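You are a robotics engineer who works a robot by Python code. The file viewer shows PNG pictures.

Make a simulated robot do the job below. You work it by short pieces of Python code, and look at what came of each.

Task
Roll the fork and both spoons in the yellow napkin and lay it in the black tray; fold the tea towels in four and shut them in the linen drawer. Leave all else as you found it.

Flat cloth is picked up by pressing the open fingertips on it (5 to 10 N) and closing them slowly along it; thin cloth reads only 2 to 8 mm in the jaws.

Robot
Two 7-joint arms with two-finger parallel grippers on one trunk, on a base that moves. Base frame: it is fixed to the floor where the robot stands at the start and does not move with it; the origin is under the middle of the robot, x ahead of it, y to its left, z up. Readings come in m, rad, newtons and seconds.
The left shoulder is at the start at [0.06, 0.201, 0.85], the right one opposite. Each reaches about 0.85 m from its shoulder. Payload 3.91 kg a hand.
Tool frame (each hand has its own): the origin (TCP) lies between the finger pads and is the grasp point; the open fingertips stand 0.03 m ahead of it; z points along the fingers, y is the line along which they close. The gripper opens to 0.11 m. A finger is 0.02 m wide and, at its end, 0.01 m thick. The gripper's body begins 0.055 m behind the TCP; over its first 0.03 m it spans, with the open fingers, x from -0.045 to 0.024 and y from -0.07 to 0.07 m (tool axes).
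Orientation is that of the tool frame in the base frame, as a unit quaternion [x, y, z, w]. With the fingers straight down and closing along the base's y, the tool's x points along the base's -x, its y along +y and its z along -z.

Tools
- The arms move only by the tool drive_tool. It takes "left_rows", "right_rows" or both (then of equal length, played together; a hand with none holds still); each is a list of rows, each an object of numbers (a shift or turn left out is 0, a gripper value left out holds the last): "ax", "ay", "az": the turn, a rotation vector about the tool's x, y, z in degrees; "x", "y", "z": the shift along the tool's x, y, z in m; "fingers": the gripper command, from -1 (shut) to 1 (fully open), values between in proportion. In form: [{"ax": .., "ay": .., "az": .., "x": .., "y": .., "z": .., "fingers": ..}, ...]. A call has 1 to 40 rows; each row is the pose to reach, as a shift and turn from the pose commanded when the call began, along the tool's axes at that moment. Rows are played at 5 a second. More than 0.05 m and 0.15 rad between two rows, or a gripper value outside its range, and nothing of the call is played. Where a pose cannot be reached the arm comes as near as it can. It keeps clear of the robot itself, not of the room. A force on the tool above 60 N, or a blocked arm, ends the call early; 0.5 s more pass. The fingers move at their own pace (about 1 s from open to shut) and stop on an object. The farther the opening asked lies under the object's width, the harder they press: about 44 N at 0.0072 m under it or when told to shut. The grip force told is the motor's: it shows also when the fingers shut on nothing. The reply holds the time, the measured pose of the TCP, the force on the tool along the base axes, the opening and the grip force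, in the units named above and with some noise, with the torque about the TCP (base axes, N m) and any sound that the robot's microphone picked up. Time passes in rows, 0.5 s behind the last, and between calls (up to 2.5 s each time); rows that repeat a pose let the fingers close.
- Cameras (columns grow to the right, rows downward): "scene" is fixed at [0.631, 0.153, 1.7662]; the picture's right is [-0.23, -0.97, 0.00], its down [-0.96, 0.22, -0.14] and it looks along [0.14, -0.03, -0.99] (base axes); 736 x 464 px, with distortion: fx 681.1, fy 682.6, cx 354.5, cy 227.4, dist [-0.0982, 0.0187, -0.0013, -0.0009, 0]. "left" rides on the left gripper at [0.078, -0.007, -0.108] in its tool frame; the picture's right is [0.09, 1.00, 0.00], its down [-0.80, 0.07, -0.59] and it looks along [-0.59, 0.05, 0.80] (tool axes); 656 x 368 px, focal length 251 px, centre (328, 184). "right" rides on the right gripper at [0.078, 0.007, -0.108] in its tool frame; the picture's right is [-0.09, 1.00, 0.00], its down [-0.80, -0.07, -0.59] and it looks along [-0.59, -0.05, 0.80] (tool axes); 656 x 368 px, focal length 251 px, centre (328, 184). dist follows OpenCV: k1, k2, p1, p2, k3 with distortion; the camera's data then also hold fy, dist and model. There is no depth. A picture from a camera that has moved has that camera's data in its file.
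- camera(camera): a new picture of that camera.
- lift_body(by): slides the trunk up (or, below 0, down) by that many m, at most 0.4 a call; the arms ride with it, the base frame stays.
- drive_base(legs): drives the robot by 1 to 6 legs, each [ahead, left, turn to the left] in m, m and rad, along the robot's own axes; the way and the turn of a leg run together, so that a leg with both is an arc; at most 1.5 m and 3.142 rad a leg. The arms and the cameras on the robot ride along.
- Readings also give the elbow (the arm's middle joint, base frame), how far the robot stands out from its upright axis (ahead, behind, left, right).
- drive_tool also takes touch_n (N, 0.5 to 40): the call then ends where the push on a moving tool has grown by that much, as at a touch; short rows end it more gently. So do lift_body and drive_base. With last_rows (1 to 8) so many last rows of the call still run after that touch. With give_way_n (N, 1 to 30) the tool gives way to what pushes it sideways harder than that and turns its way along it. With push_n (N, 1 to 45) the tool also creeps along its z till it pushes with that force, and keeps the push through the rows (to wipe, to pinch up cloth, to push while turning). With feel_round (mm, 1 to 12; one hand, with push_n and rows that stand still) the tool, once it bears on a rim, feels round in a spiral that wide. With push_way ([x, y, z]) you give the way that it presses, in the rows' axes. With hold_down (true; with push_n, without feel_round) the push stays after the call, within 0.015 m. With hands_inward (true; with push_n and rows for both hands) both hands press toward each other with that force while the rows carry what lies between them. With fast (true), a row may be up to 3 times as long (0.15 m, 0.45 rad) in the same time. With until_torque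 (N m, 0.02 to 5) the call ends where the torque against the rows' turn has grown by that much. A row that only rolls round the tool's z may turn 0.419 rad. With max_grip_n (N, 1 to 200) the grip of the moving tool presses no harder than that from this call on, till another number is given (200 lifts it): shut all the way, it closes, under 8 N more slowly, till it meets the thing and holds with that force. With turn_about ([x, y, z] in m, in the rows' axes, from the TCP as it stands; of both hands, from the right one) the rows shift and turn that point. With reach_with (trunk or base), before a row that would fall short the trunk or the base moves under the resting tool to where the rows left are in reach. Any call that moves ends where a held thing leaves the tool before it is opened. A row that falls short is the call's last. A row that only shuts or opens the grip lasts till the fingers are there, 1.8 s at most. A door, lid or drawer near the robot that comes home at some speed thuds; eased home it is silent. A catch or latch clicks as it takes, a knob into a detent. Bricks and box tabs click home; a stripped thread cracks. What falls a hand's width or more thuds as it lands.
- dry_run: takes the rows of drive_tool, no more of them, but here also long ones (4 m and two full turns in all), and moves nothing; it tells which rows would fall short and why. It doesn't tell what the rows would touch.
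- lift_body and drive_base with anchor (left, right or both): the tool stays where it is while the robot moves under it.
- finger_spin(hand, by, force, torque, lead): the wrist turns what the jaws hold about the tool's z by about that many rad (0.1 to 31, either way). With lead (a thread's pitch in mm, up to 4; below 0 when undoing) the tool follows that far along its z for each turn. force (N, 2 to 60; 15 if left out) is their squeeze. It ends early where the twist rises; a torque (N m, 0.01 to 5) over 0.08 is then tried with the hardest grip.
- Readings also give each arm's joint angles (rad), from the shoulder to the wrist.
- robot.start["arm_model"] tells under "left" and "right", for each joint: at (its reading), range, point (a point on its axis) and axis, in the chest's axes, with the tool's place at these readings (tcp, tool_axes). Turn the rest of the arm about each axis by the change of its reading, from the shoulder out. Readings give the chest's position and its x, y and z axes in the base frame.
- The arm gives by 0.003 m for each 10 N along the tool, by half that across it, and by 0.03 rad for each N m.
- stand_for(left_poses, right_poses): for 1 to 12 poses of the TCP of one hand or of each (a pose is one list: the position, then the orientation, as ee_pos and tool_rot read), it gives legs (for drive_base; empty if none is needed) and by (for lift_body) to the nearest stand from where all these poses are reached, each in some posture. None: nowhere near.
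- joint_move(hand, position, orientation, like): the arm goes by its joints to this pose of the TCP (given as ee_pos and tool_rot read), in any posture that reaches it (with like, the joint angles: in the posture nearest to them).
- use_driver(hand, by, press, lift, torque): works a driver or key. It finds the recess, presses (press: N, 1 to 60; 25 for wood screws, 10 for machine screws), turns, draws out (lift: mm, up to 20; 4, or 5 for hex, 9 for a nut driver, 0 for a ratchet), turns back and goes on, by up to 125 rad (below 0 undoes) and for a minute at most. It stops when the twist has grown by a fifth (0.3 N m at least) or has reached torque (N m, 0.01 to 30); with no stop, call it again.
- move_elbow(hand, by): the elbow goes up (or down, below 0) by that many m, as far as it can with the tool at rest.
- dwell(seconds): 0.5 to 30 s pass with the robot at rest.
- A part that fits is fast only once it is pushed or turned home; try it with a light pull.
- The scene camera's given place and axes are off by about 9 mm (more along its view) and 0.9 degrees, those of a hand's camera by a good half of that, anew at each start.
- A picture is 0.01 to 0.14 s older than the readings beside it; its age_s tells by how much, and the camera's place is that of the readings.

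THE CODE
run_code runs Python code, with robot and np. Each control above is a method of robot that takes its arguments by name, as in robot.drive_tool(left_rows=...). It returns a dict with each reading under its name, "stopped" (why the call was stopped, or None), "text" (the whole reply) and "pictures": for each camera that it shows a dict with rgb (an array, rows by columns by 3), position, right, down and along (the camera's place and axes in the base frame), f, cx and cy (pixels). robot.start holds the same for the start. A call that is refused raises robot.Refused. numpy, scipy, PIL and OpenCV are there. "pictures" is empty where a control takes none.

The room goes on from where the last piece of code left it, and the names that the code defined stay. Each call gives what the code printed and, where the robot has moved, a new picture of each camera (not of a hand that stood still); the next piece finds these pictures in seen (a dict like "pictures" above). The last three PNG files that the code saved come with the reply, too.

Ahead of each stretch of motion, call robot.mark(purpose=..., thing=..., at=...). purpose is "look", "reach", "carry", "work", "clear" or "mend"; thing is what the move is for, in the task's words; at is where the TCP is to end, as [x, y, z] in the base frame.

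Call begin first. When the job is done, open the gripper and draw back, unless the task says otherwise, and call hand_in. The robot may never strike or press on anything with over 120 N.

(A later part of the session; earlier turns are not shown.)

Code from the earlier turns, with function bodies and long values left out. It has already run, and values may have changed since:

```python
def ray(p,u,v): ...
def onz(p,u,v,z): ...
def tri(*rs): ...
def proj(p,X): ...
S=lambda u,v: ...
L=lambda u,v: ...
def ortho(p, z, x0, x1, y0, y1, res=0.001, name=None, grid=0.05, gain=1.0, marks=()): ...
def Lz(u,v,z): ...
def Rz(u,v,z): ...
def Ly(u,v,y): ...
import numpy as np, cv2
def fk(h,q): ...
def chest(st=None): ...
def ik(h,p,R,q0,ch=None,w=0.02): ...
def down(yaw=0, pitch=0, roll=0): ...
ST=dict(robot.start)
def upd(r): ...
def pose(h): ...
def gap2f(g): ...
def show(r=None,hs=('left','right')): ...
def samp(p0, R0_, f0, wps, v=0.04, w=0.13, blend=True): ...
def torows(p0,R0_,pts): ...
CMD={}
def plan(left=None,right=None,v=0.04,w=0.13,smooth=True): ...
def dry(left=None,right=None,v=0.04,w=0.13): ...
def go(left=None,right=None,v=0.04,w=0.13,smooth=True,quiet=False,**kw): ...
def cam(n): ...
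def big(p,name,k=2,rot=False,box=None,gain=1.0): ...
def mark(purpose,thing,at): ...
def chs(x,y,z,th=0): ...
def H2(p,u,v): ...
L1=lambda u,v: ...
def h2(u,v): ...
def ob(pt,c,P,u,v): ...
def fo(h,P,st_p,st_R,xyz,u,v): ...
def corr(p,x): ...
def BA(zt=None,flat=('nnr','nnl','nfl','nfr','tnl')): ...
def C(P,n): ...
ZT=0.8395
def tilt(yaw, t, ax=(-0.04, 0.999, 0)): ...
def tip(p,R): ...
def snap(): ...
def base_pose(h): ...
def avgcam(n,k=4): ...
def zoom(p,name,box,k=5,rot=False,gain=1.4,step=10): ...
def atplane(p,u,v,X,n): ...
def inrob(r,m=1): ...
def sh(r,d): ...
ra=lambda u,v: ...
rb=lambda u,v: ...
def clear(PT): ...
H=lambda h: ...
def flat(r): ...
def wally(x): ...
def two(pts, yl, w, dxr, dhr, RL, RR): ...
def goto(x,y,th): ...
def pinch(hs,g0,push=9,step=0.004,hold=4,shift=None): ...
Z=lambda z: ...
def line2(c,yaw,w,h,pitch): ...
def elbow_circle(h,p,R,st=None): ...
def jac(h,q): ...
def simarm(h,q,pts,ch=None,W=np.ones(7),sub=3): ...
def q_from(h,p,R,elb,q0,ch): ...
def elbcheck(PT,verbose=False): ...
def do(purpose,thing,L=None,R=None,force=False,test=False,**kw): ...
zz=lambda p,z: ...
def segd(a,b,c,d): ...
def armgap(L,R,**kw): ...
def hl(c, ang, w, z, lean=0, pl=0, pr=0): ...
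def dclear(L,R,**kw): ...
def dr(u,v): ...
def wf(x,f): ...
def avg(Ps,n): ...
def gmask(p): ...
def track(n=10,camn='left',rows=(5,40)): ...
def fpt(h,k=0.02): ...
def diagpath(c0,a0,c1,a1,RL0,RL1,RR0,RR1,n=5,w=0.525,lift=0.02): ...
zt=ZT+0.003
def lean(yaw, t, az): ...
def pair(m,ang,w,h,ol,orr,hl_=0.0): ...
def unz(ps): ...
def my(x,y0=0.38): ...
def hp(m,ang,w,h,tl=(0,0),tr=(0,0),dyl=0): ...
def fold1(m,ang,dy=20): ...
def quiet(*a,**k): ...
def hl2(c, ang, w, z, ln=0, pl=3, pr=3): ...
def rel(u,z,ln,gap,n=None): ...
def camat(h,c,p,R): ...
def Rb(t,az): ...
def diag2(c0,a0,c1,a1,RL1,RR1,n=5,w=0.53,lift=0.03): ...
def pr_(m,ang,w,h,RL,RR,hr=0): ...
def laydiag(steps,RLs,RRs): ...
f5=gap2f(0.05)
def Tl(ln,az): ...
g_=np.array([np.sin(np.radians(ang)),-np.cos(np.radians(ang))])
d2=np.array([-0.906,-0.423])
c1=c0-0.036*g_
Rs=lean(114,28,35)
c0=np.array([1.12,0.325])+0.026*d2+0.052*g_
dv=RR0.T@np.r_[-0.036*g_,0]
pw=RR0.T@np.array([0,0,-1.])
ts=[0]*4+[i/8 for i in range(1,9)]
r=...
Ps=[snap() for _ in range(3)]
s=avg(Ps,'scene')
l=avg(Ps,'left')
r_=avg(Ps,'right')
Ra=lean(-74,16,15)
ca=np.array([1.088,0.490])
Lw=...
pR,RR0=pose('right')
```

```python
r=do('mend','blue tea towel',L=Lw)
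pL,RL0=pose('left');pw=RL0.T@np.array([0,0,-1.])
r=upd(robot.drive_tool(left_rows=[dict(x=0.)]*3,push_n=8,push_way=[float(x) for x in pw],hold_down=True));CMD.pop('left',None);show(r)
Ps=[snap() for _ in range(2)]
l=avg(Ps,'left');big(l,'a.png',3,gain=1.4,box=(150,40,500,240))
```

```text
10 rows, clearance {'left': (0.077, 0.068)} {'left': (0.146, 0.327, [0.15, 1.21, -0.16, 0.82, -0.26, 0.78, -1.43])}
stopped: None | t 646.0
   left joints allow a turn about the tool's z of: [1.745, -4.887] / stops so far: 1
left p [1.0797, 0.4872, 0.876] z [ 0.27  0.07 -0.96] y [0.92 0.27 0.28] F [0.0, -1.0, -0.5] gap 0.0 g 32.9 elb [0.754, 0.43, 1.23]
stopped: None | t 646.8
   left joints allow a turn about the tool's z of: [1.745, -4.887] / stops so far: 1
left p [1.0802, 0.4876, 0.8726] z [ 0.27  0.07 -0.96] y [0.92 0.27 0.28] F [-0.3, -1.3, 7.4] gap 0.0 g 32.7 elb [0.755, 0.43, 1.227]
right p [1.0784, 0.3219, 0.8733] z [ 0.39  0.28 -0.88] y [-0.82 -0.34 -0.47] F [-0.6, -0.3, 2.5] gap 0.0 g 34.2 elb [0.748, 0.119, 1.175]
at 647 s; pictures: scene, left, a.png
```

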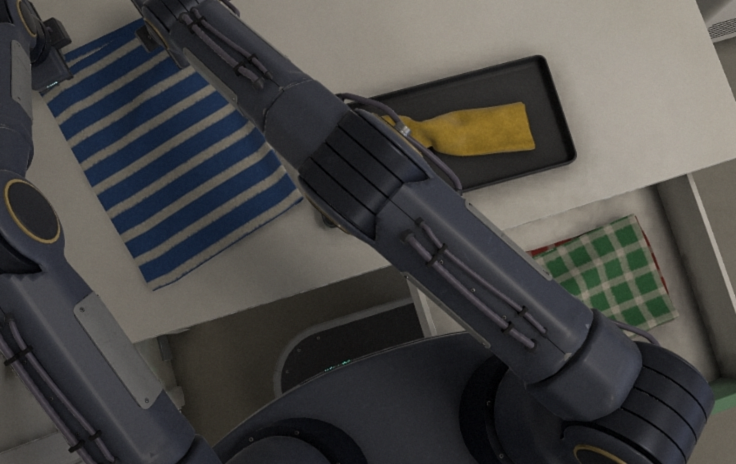

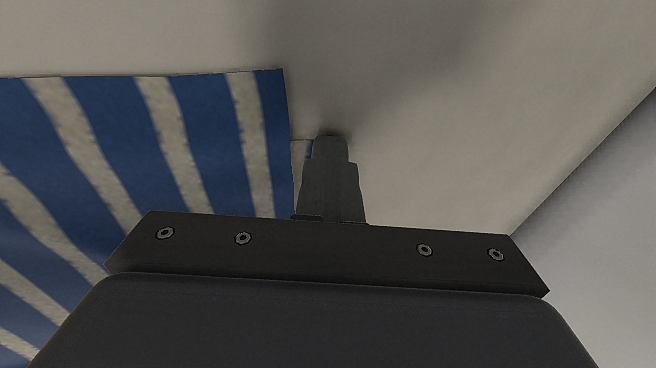

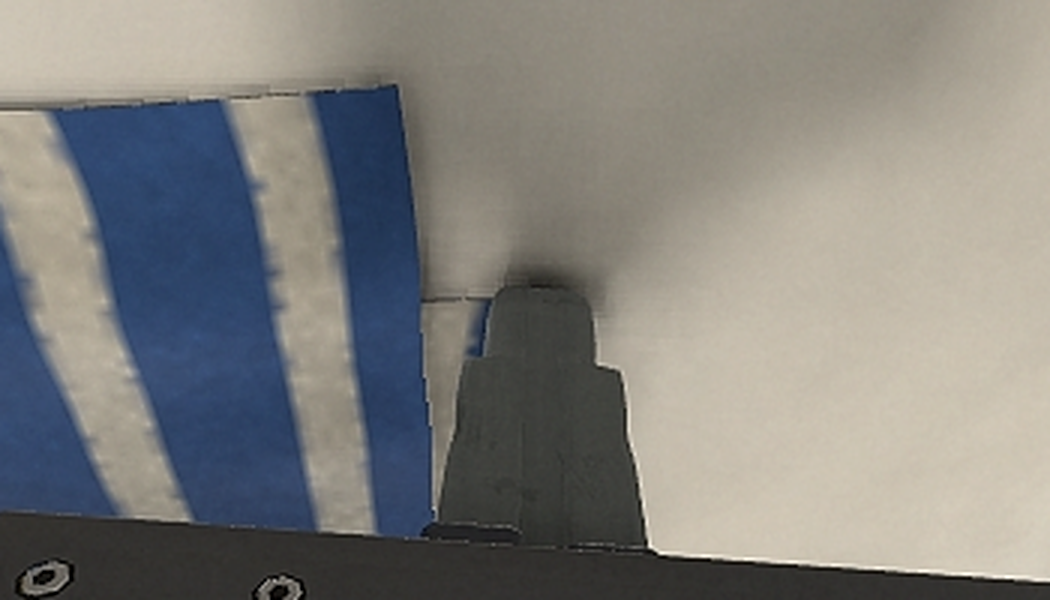

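```python
pR,RR0=pose('right')
dw=0.036*np.array([np.cos(np.radians(-73)),np.sin(np.radians(-73)),0])
dv=RR0.T@dw;pw=RR0.T@np.array([0,0,-1.])
ts=[i/8 for i in range(1,9)]
mark('mend','blue tea towel',pR+dw)
r=upd(robot.drive_tool(right_rows=[dict(x=float(dv[0]*t),y=float(dv[1]*t),z=float(dv[2]*t)) for t in ts],push_n=3.5,push_way=[float(x) for x in pw]))
CMD.pop('right',None);show(r)
Ps=[snap() for _ in range(3)]
s=avg(Ps,'scene');l=avg(Ps,'left');r_=avg(Ps,'right')
big(l,'a.png',3,gain=1.4,box=(150,40,500,240))
ortho(s,zt+0.003,0.62,1.2,0.1,0.66,0.0008,'c.png',gain=1.5,marks=[(1.044,0.526),(0.73,0.417),(1.084,0.495)])
```

```text
stopped: None | t 648.9
   right joints allow a turn about the tool's z of: [4.887, -1.571] / stops so far: 1
left p [1.081, 0.4871, 0.8726] z [ 0.27  0.07 -0.96] y [0.92 0.27 0.28] F [-0.5, -2.3, 7.5] gap 0.0 g 32.8 elb [0.756, 0.43, 1.226]
right p [1.0881, 0.2877, 0.8732] z [ 0.39  0.28 -0.88] y [-0.82 -0.34 -0.47] F [-1.1, 0.7, 2.7] gap 0.0 g 34.1 elb [0.758, 0.1, 1.191]
at 649 s; pictures: scene, right, a.png, c.png
```

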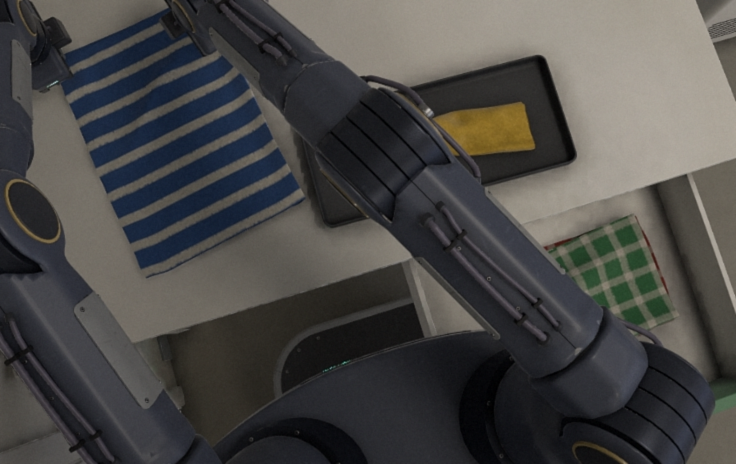

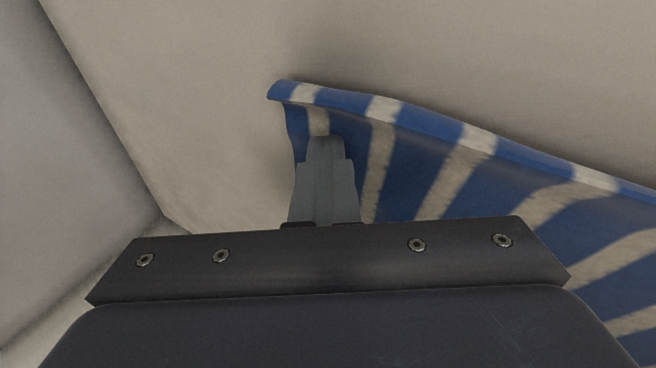

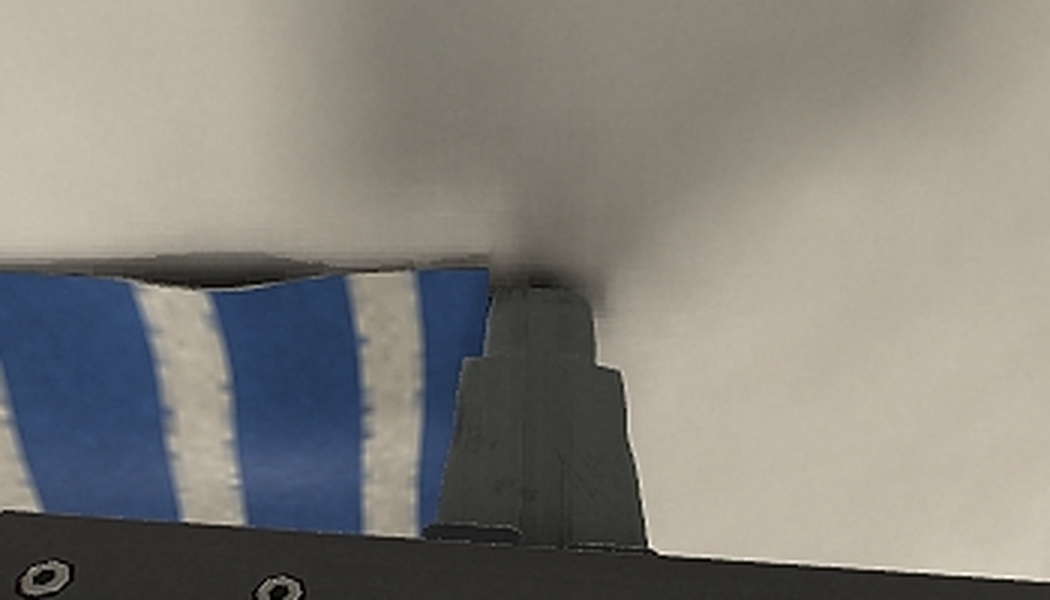

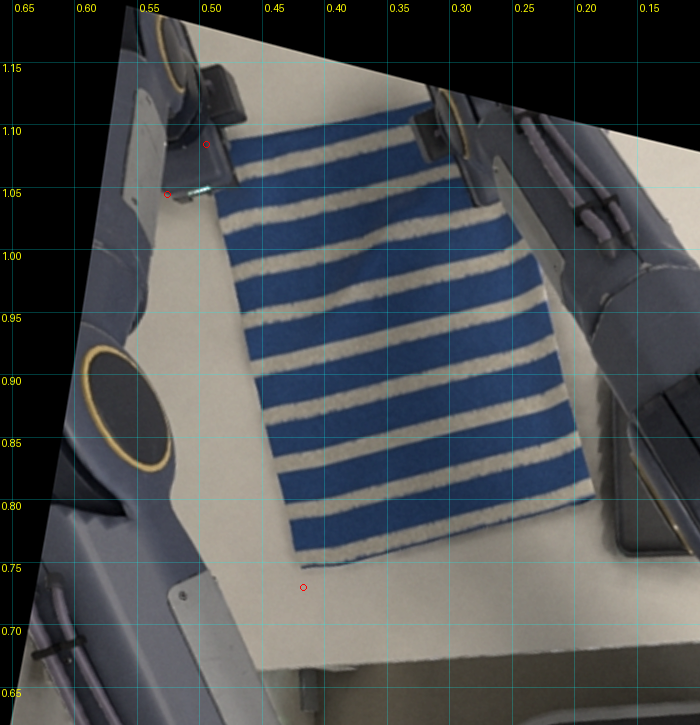

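```python
pL,RL0=pose('left');pR,RR0=pose('right')
gL=np.array([0.919,0.428]);gR=np.array([0.9595,0.247])
Lw=[(pL+np.array([0.002,0,0.035]),RL0,-1,2),(np.r_[1.0,0.46,H(0.08)],lean(-75,8,15),gap2f(0.03)),(np.r_[gL,H(0.075)],down(-77),gap2f(0.056))]
Rw=[(pR+Z(0.04),RR0,-1,2),(np.r_[1.02,0.265,H(0.08)],lean(108,14,35),gap2f(0.03)),(np.r_[gR,H(0.075)],down(103),f5)]
print(armgap(Lw,Rw).min())
r=do('reach','blue tea towel',L=Lw,R=Rw)
Ps=[snap() for _ in range(3)]
s=avg(Ps,'scene');l=avg(Ps,'left');r_=avg(Ps,'right')
ortho(l,zt+0.003,0.70,1.16,0.3,0.56,0.0005,'a.png',gain=1.5,marks=[gL])
ortho(r_,zt+0.003,0.74,1.2,0.14,0.40,0.0005,'b.png',gain=1.5,marks=[gR])
```

```text
0.185
8 rows, clearance {'left': (0.078, 0.081), 'right': (0.327, 0.066)} {'left': (0.152, 0.333, [0.02, 0.78, -0.17, 1.48, -0.3, 0.86, -1.35]), 'right': (0.464, 0.303, [-0.74, 1.32, -0.54, 0.93, 0.25, 1.13, -1.32])}
stopped: None | t 651.1
   left joints allow a turn about the tool's z of: [1.92, -4.538] / right joints allow a turn about the tool's z of: [4.538, -1.92] / stops so far: 1
left p [0.9183, 0.4289, 0.944] z [-0.01 -0.   -1.  ] y [ 0.97  0.23 -0.01] F [-0.1, -0.5, -0.7] gap 0.0565 g 0.1 elb [0.68, 0.427, 1.354]
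right p [0.9601, 0.2462, 0.9437] z [-0. -0. -1.] y [-0.97 -0.23  0.  ] F [0.9, -0.1, 0.2] gap 0.0505 g 0.0 elb [0.707, 0.116, 1.284]
at 651 s; pictures: scene, right, left, a.png, b.png
```

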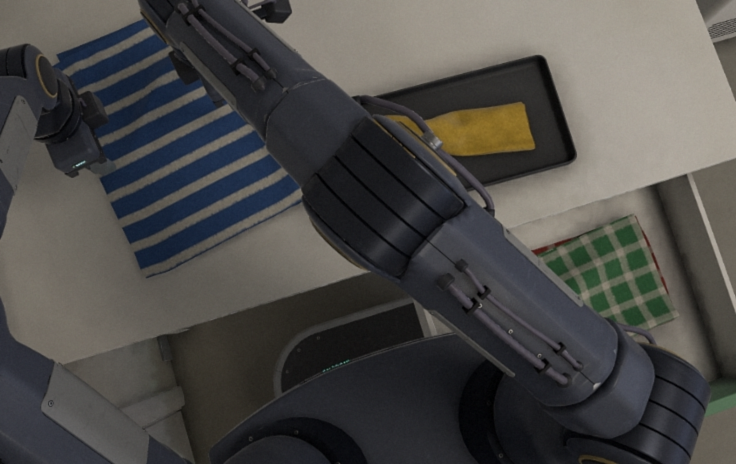

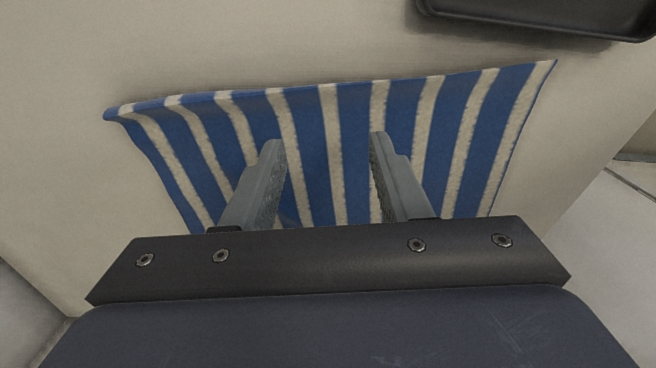

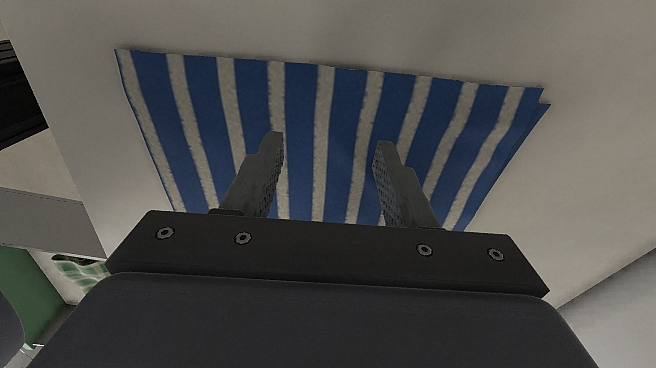

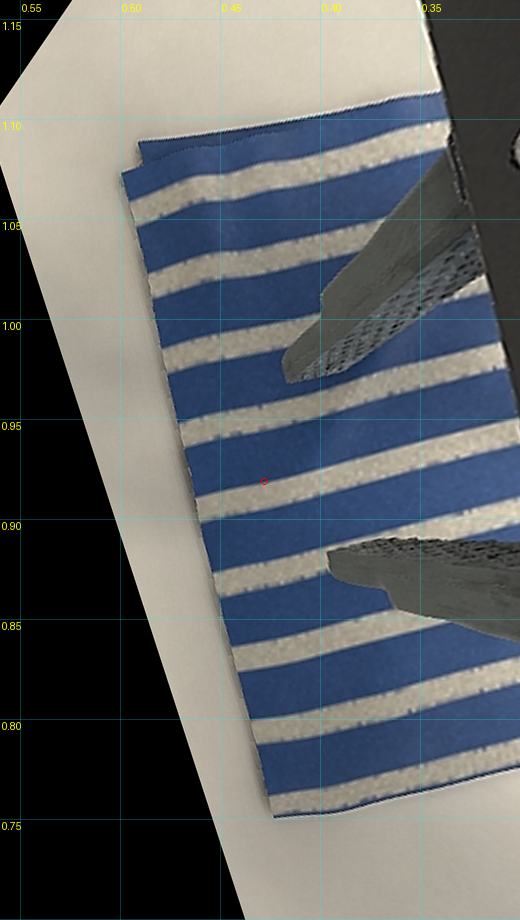

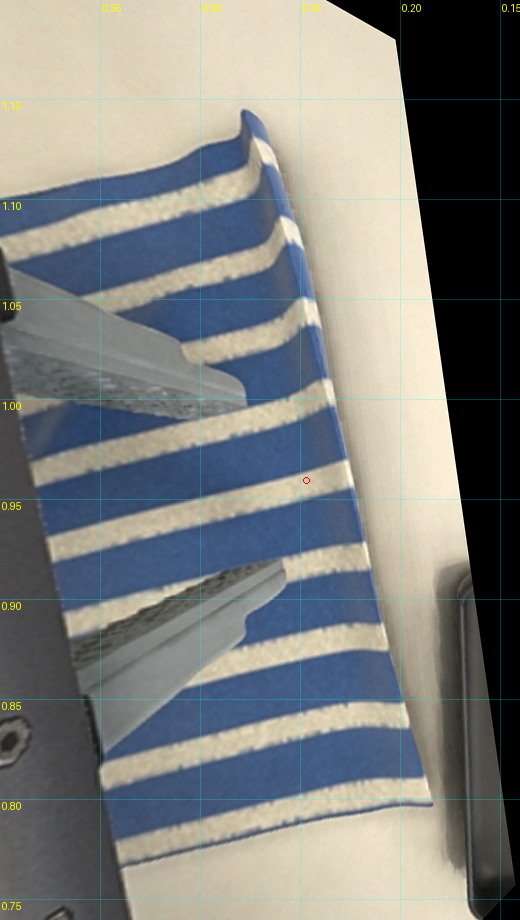

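```python
gL=np.array([0.921,0.434]);gR=np.array([0.961,0.249])
r=do('reach','blue tea towel',R=[(np.r_[gR,H(0.007)],down(103),f5,4)],L=[(np.r_[gL,H(0.04)],down(-77),gap2f(0.056),4)],hand='right')
mark('work','blue tea towel',np.r_[gR,H(0)])
r=pinch(['right'],0.05)
r=upd(robot.dwell(seconds=0.5));show(r)
```

```text
4 rows, clearance {'left': (0.114, 0.123), 'right': (0.35, 0.09)} {'left': (0.148, 0.434, [0.06, 0.85, -0.16, 1.47, -0.32, 0.79, -1.36]), 'right': (0.455, 0.343, [-0.7, 1.44, -0.52, 0.91, 0.26, 1.03, -1.32])}
stopped: None | t 652.4
   left joints allow a turn about the tool's z of: [1.92, -4.538] / right joints allow a turn about the tool's z of: [4.538, -1.92] / stops so far: 1
left p [0.9209, 0.4341, 0.9093] z [-0.01 -0.   -1.  ] y [ 0.97  0.23 -0.01] F [-0.1, -0.8, -0.5] gap 0.0565 g 0.0 elb [0.696, 0.431, 1.334]
right p [0.9612, 0.2493, 0.8762] z [ 0. -0. -1.] y [-0.97 -0.23  0.  ] F [0.6, -0.2, 0.3] gap 0.0505 g 0.1 elb [0.722, 0.124, 1.245]
stopped: None | t 660.9
   right joints allow a turn about the tool's z of: [4.538, -1.92] / stops so far: 1
right p [0.9616, 0.2494, 0.8719] z [ 0.  0. -1.] y [-0.97 -0.23 -0.  ] F [-0.4, 0.0, 8.5] gap 0.0025 g 10.0 elb [0.724, 0.123, 1.242]
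stopped: None | t 661.4
   stops so far: 1
left p [0.9208, 0.4341, 0.9096] z [-0.01 -0.   -1.  ] y [ 0.97  0.23 -0.01] F [-0.3, -0.9, -0.7] gap 0.0565 g 0.1 elb [0.696, 0.431, 1.334]
right p [0.9616, 0.2494, 0.8719] z [ 0.  0. -1.] y [-0.97 -0.23 -0.  ] F [-0.3, 0.2, 8.7] gap 0.0025 g 10.5 elb [0.724, 0.123, 1.242]
at 661 s; pictures: scene, right, left
```

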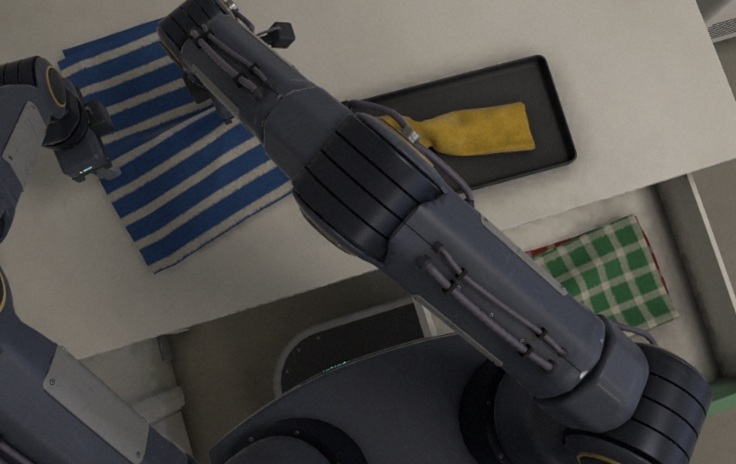

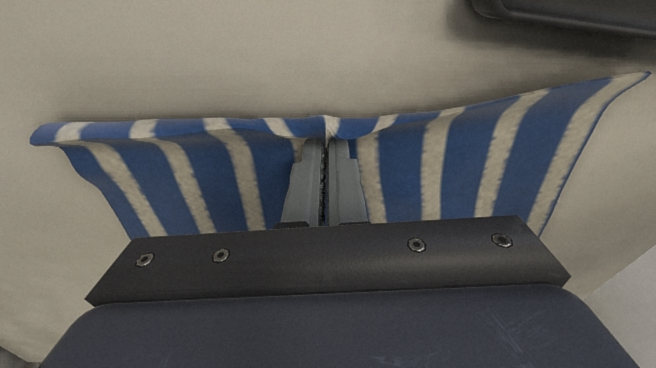

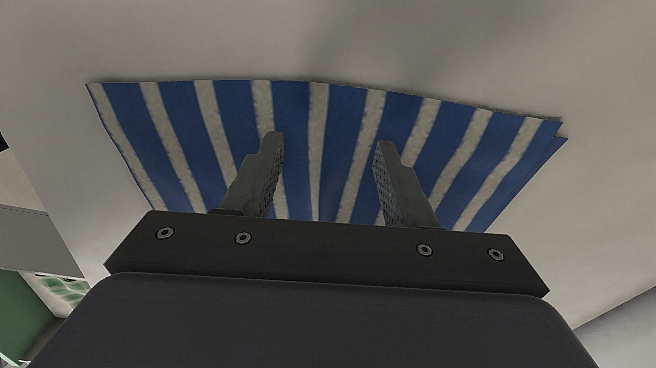

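```python
pR,RR0=pose('right')
dl=np.array([np.cos(np.radians(103)),np.sin(np.radians(103)),0])
r=do('work','blue tea towel',R=[(pR+Z(0.065)+0.012*dl,down(103,3),-1,5)])
Ps=[snap() for _ in range(3)]
s=avg(Ps,'scene');l=avg(Ps,'left');r_=avg(Ps,'right')
big(l,'a.png',2,gain=1.4);big(r_,'b.png',2,gain=1.4)
ortho(l,zt+0.003,0.70,1.16,0.3,0.56,0.0005,'c.png',gain=1.5,marks=[gL])
```

```text
5 rows, clearance {'right': (0.34, 0.095)} {'right': (0.459, 0.347, [-0.71, 1.34, -0.49, 0.91, 0.25, 1.11, -1.31])}
stopped: None | t 663.0
   right joints allow a turn about the tool's z of: [4.538, -1.92] / stops so far: 1
right p [0.9582, 0.2608, 0.9362] z [-0.01  0.05 -1.  ] y [-0.98 -0.22 -0.  ] F [0.5, -0.1, -0.1] gap 0.0022 g 10.6 elb [0.714, 0.111, 1.279]
at 663 s; pictures: scene, right, a.png, b.png, c.png
```

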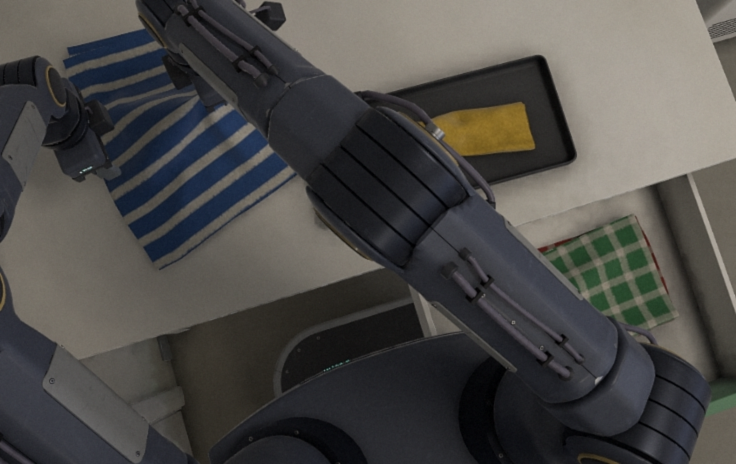

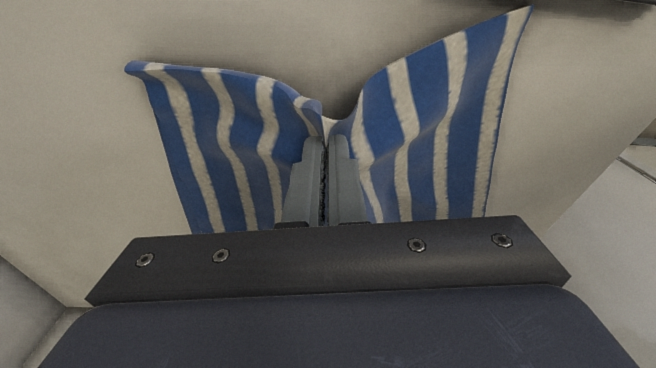

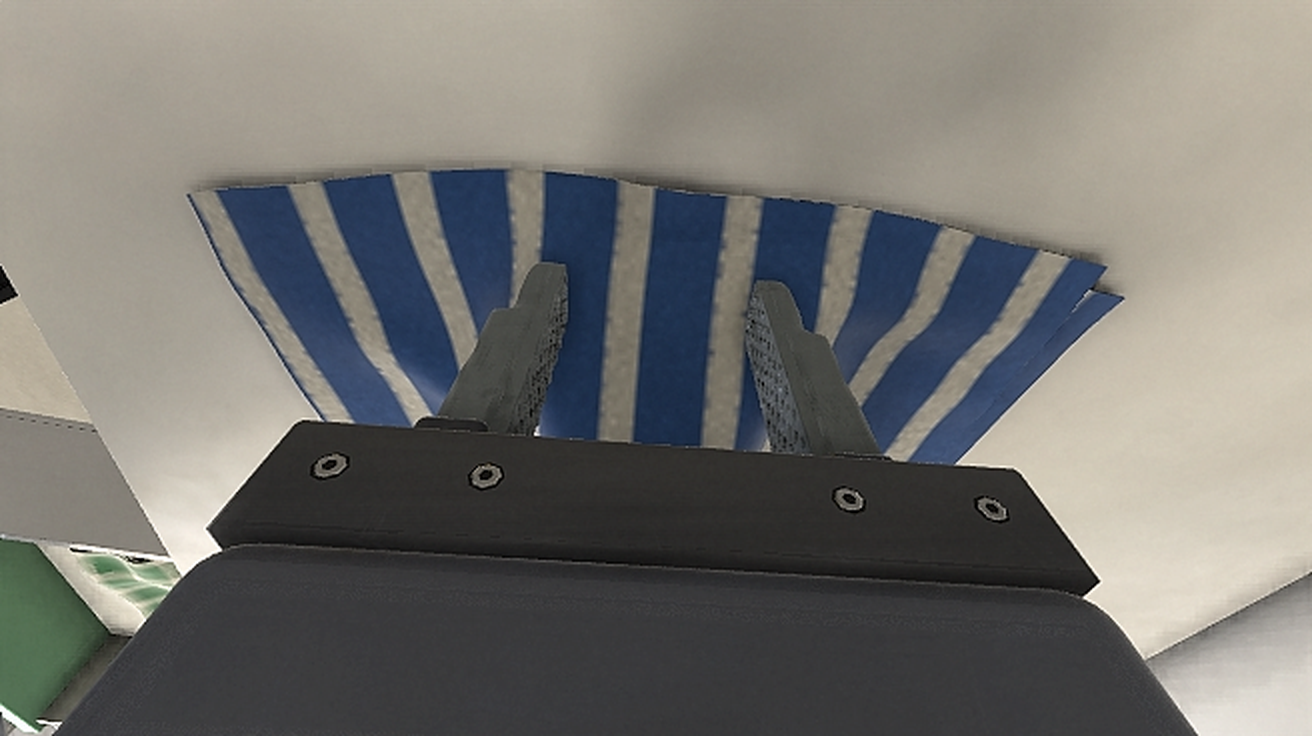

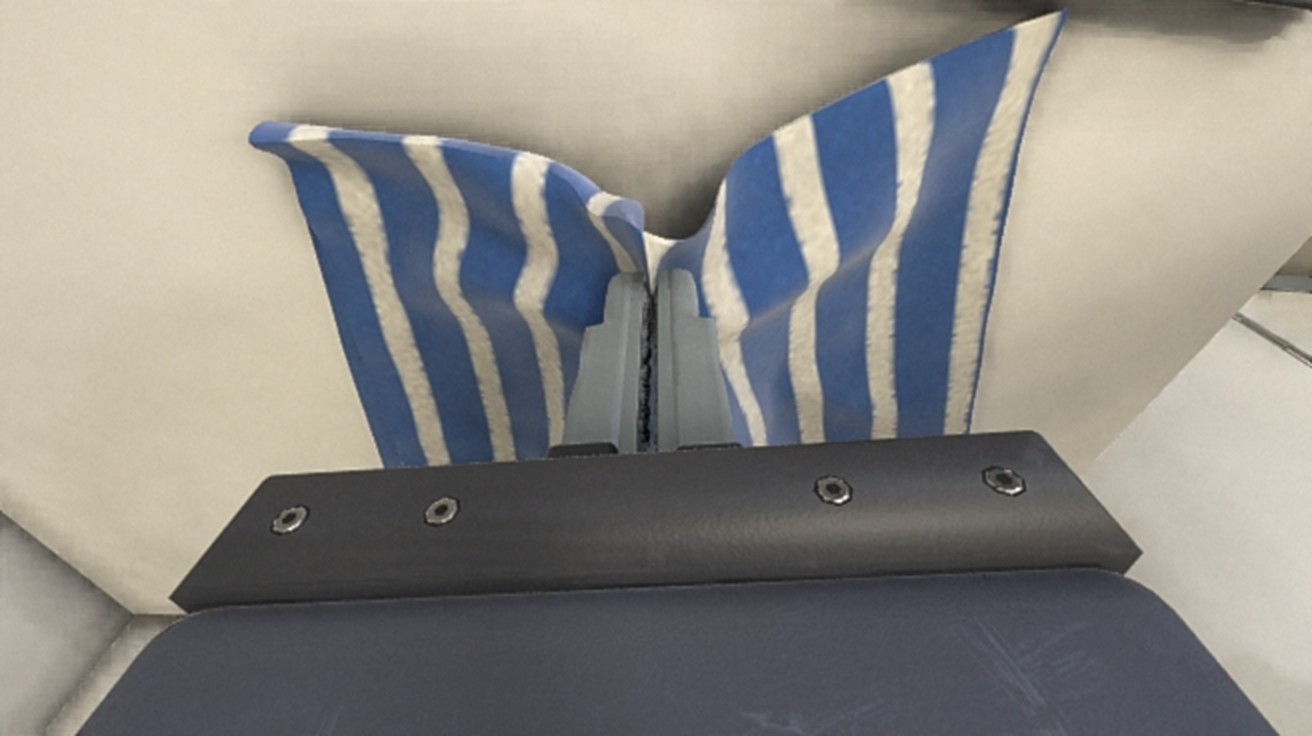

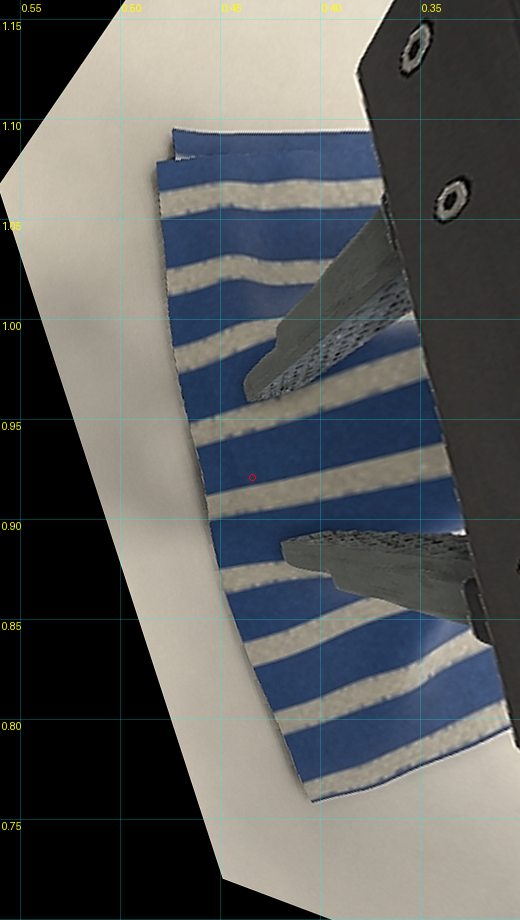

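```python
gL=np.array([0.922,0.428])
r=do('reach','blue tea towel',L=[(np.r_[gL,H(0.007)],down(-77),gap2f(0.06),3)])
mark('work','blue tea towel',np.r_[gL,H(0)])
r=pinch(['left'],0.06,push=10)
r=upd(robot.dwell(seconds=0.5));show(r)
Ps=[snap() for _ in range(3)]
l=avg(Ps,'left');big(l,'a.png',4,gain=1.5,box=(200,60,460,220))
```

```text
3 rows, clearance {'left': (0.116, 0.09)} {'left': (0.149, 0.415, [0.07, 0.92, -0.16, 1.46, -0.32, 0.73, -1.34])}
stopped: None | t 664.1
   left joints allow a turn about the tool's z of: [2.094, -4.363] / stops so far: 1
left p [0.9223, 0.4281, 0.8754] z [ 0.   -0.01 -1.  ] y [ 0.97  0.23 -0.  ] F [-0.5, -0.5, -0.5] gap 0.0595 g 0.0 elb [0.711, 0.429, 1.315]
stopped: None | t 671.9
   left joints allow a turn about the tool's z of: [2.094, -4.538] / stops so far: 1
left p [0.9236, 0.4277, 0.8724] z [ 0.01  0.   -1.  ] y [0.98 0.22 0.01] F [2.0, -0.5, 9.8] gap 0.004 g 43.5 elb [0.713, 0.429, 1.3131]
stopped: None | t 672.4
   stops so far: 1
left p [0.9236, 0.4277, 0.8724] z [ 0.01  0.   -1.  ] y [0.98 0.22 0.01] F [2.0, -0.6, 10.0] gap 0.004 g 44.2 elb [0.713, 0.429, 1.3131]
right p [0.958, 0.261, 0.9362] z [-0.01  0.05 -1.  ] y [-0.98 -0.22 -0.  ] F [0.3, 0.0, -0.1] gap 0.0022 g 10.6 elb [0.714, 0.112, 1.279]
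at 672 s; pictures: scene, left, a.png
```

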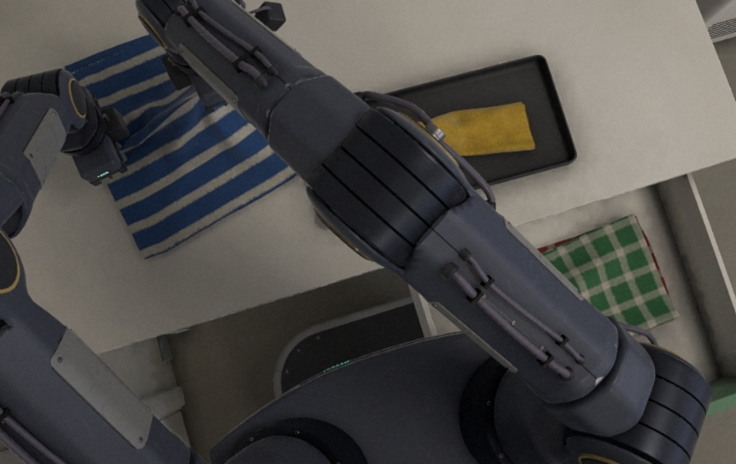

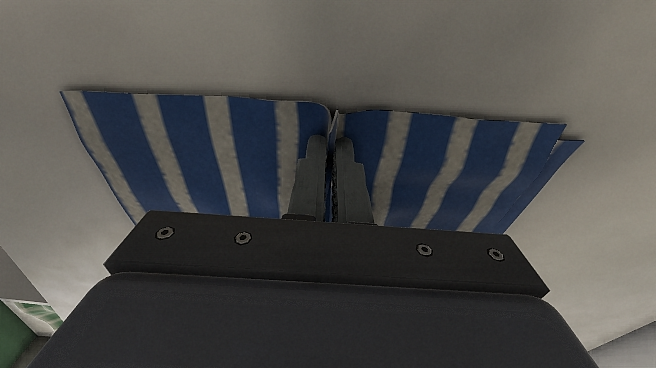

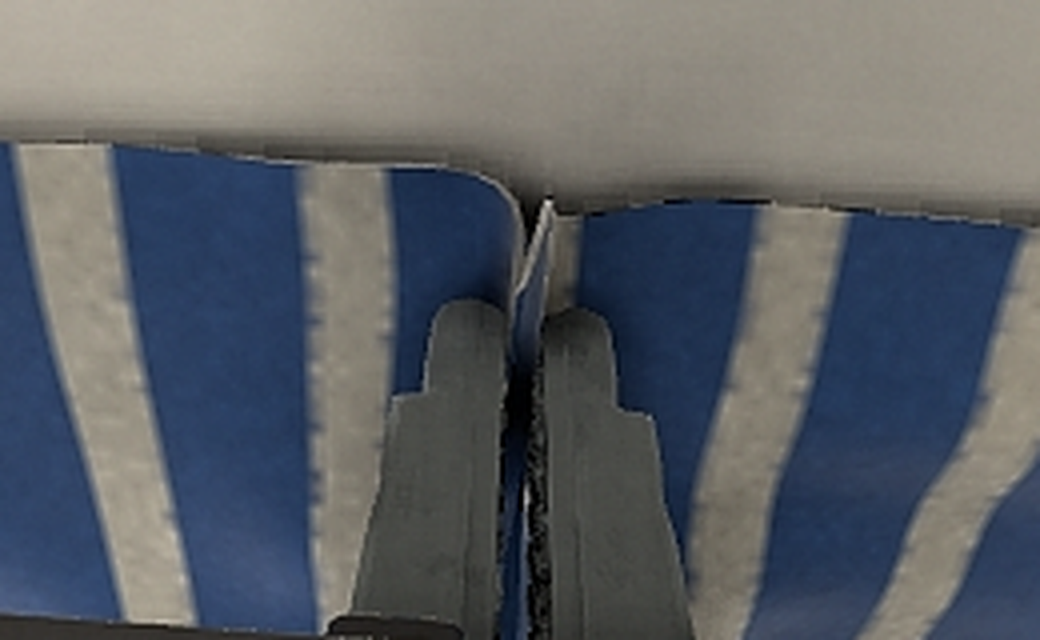

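```python
print(np.linalg.norm(fpt('left',0.03)-fpt('right',0.03)))
W2=0.182
m2=(fpt('left',0.03)+fpt('right',0.03))[:2]/2
seq=[hl2(m2,-78.3,W2,ZT+0.085,0,2,3),hl2(m2,-79,W2,ZT+0.185,0,4,4)]
Lw,Rw=unz(seq)
print(armgap(Lw,Rw,v=0.025))
r=do('work','blue tea towel',L=Lw,R=Rw,v=0.02)
Ps=[snap() for _ in range(3)]
s=avg(Ps,'scene');l=avg(Ps,'left');r_=avg(Ps,'right')
big(l,'a.png',4,gain=1.5,box=(200,40,460,220));big(r_,'b.png',4,gain=1.5,box=(200,40,460,220))
```

```text
0.18039977914677835
[0.178 0.182 0.186 0.189 0.191 0.192 0.193 0.195]
10 rows, clearance {'left': (0.104, 0.098), 'right': (0.342, 0.152)} {'left': (0.136, 0.42, [0.04, 0.61, -0.08, 1.37, -0.26, 1.14, -1.45]), 'right': (0.469, 0.38, [-0.75, 1.16, -0.5, 0.85, 0.22, 1.33, -1.26])}
stopped: None | t 675.4
   left joints allow a turn about the tool's z of: [1.745, -5.061] / right joints allow a turn about the tool's z of: [4.538, -1.92] / stops so far: 1
left p [0.9226, 0.4365, 1.0526] z [ 0.   -0.07 -1.  ] y [ 0.98  0.19 -0.01] F [-0.1, -2.4, -1.2] gap 0.004 g 44.6 elb [0.635, 0.44, 1.387]
right p [0.9593, 0.2535, 1.0535] z [-0.02  0.07 -1.  ] y [-0.98 -0.19  0.  ] F [0.1, 1.2, 0.1] gap 0.0022 g 10.6 elb [0.694, 0.09, 1.327]
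at 676 s; pictures: scene, right, left, a.png, b.png
```

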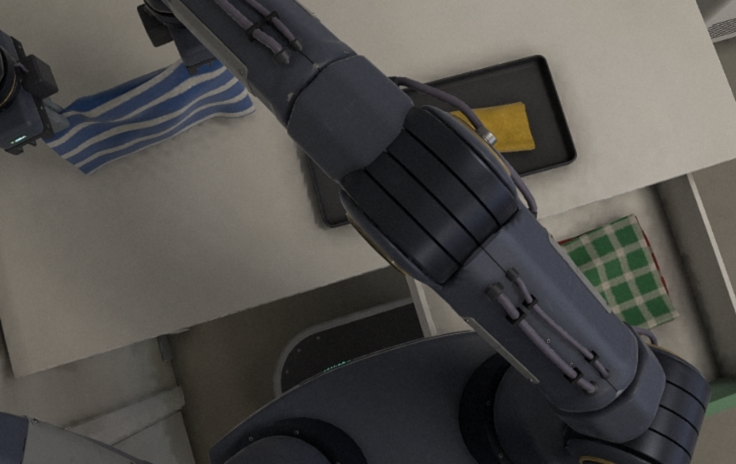

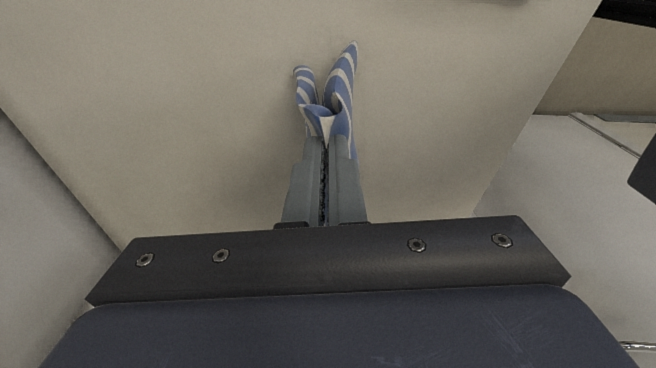

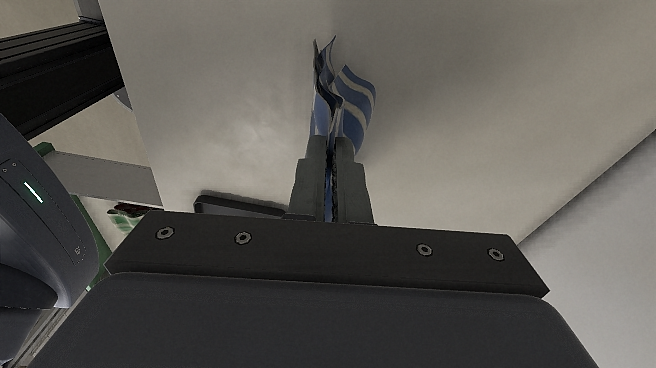

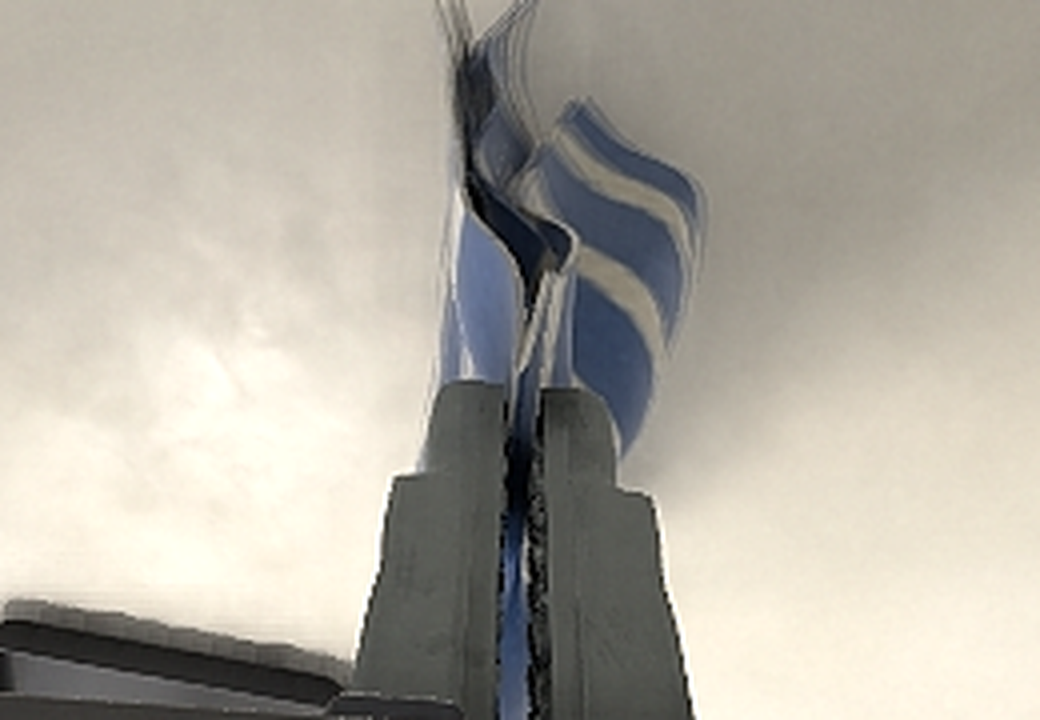

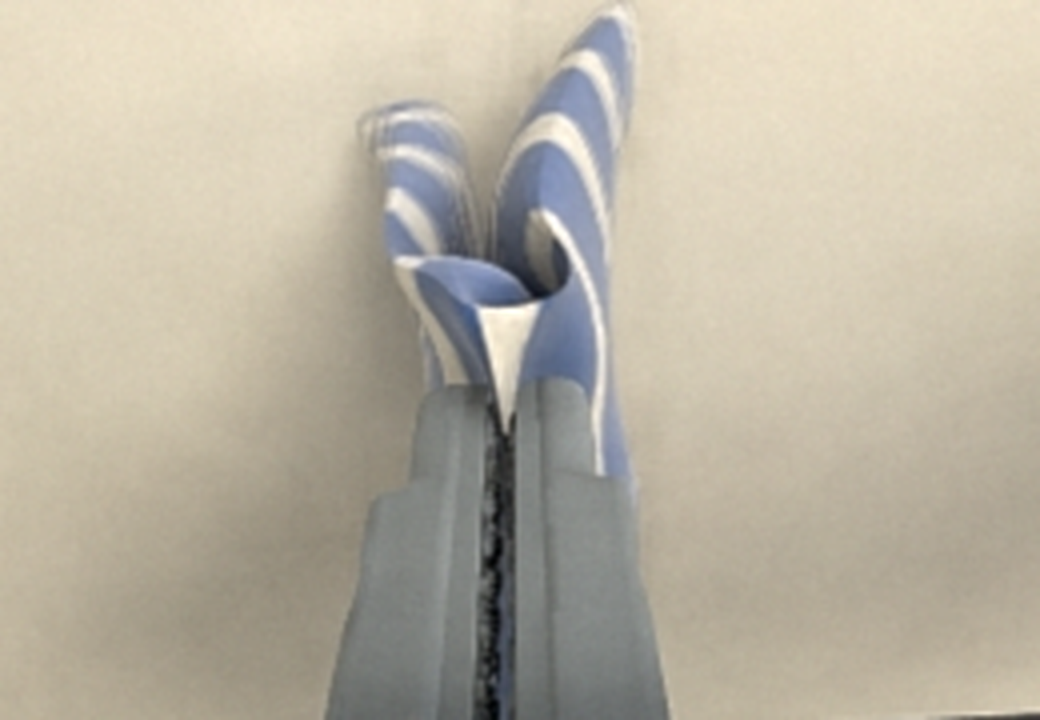

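```python
W2=0.179
seq=[hl2([0.945,0.27],-82,W2,ZT+0.225,0,4,4),hl2([0.955,0.07],-86.3,W2,ZT+0.225,0,4,4)]
Lw,Rw=unz(seq)
print(armgap(Lw,Rw,v=0.03).min())
r=do('carry','blue tea towel',L=Lw,R=Rw,v=0.03)
if r is not None and not r['stopped']:
    pL,_=pose('left');x0,y0,t0=ST['robot x, y, heading']
    mark('carry','blue tea towel',pL+np.array([0.115-x0,-0.15-y0,0]))
    r=goto(0.115,-0.15,0.065)
    Ps=[snap() for _ in range(3)]
    s=avg(Ps,'scene');l=avg(Ps,'left');r_=avg(Ps,'right')
    big(l,'a.png',2,gain=1.5);big(r_,'b.png',2,gain=1.5)
```

```text
0.191
10 rows, clearance {'left': (0.129, 0.277), 'right': (0.376, 0.278)} {'left': (0.144, 0.477, [-0.43, 0.84, 0.02, 1.15, -0.28, 1.28, -1.03]), 'right': (0.502, 0.443, [-0.52, 0.71, -0.66, 1.33, 0.14, 1.22, -1.62])}
stopped: None | t 679.5
   left joints allow a turn about the tool's z of: [2.269, -4.712] / right joints allow a turn about the tool's z of: [5.236, -1.571] / stops so far: 1
left p [0.9492, 0.1611, 1.0939] z [ 0.01 -0.06 -1.  ] y [1.   0.06 0.01] F [-0.1, -1.4, -0.9] gap 0.004 g 44.1 elb [0.679, 0.319, 1.378]
right p [0.9595, -0.0215, 1.094] z [-0.01  0.07 -1.  ] y [-1.   -0.07  0.  ] F [0.6, 0.3, 0.0] gap 0.0022 g 11.0 elb [0.666, -0.0519, 1.409]
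stopped: None | t 682.4
   stops so far: 1
left p [0.6558, -0.106, 1.094] z [ 0.01 -0.06 -1.  ] y [1.   0.06 0.  ] F [-0.3, -1.5, -0.9] gap 0.004 g 43.9 elb [0.387, 0.054, 1.377]
right p [0.6645, -0.2882, 1.0941] z [-0.    0.07 -1.  ] y [-1.   -0.06  0.  ] F [0.5, 0.3, 0.0] gap 0.0022 g 10.4 elb [0.371, -0.317, 1.409]
[0.1077, -0.1484, 0.061] [0.1129, -0.1465, 1.1292]
at 683 s; pictures: scene, right, left, a.png, b.png
```

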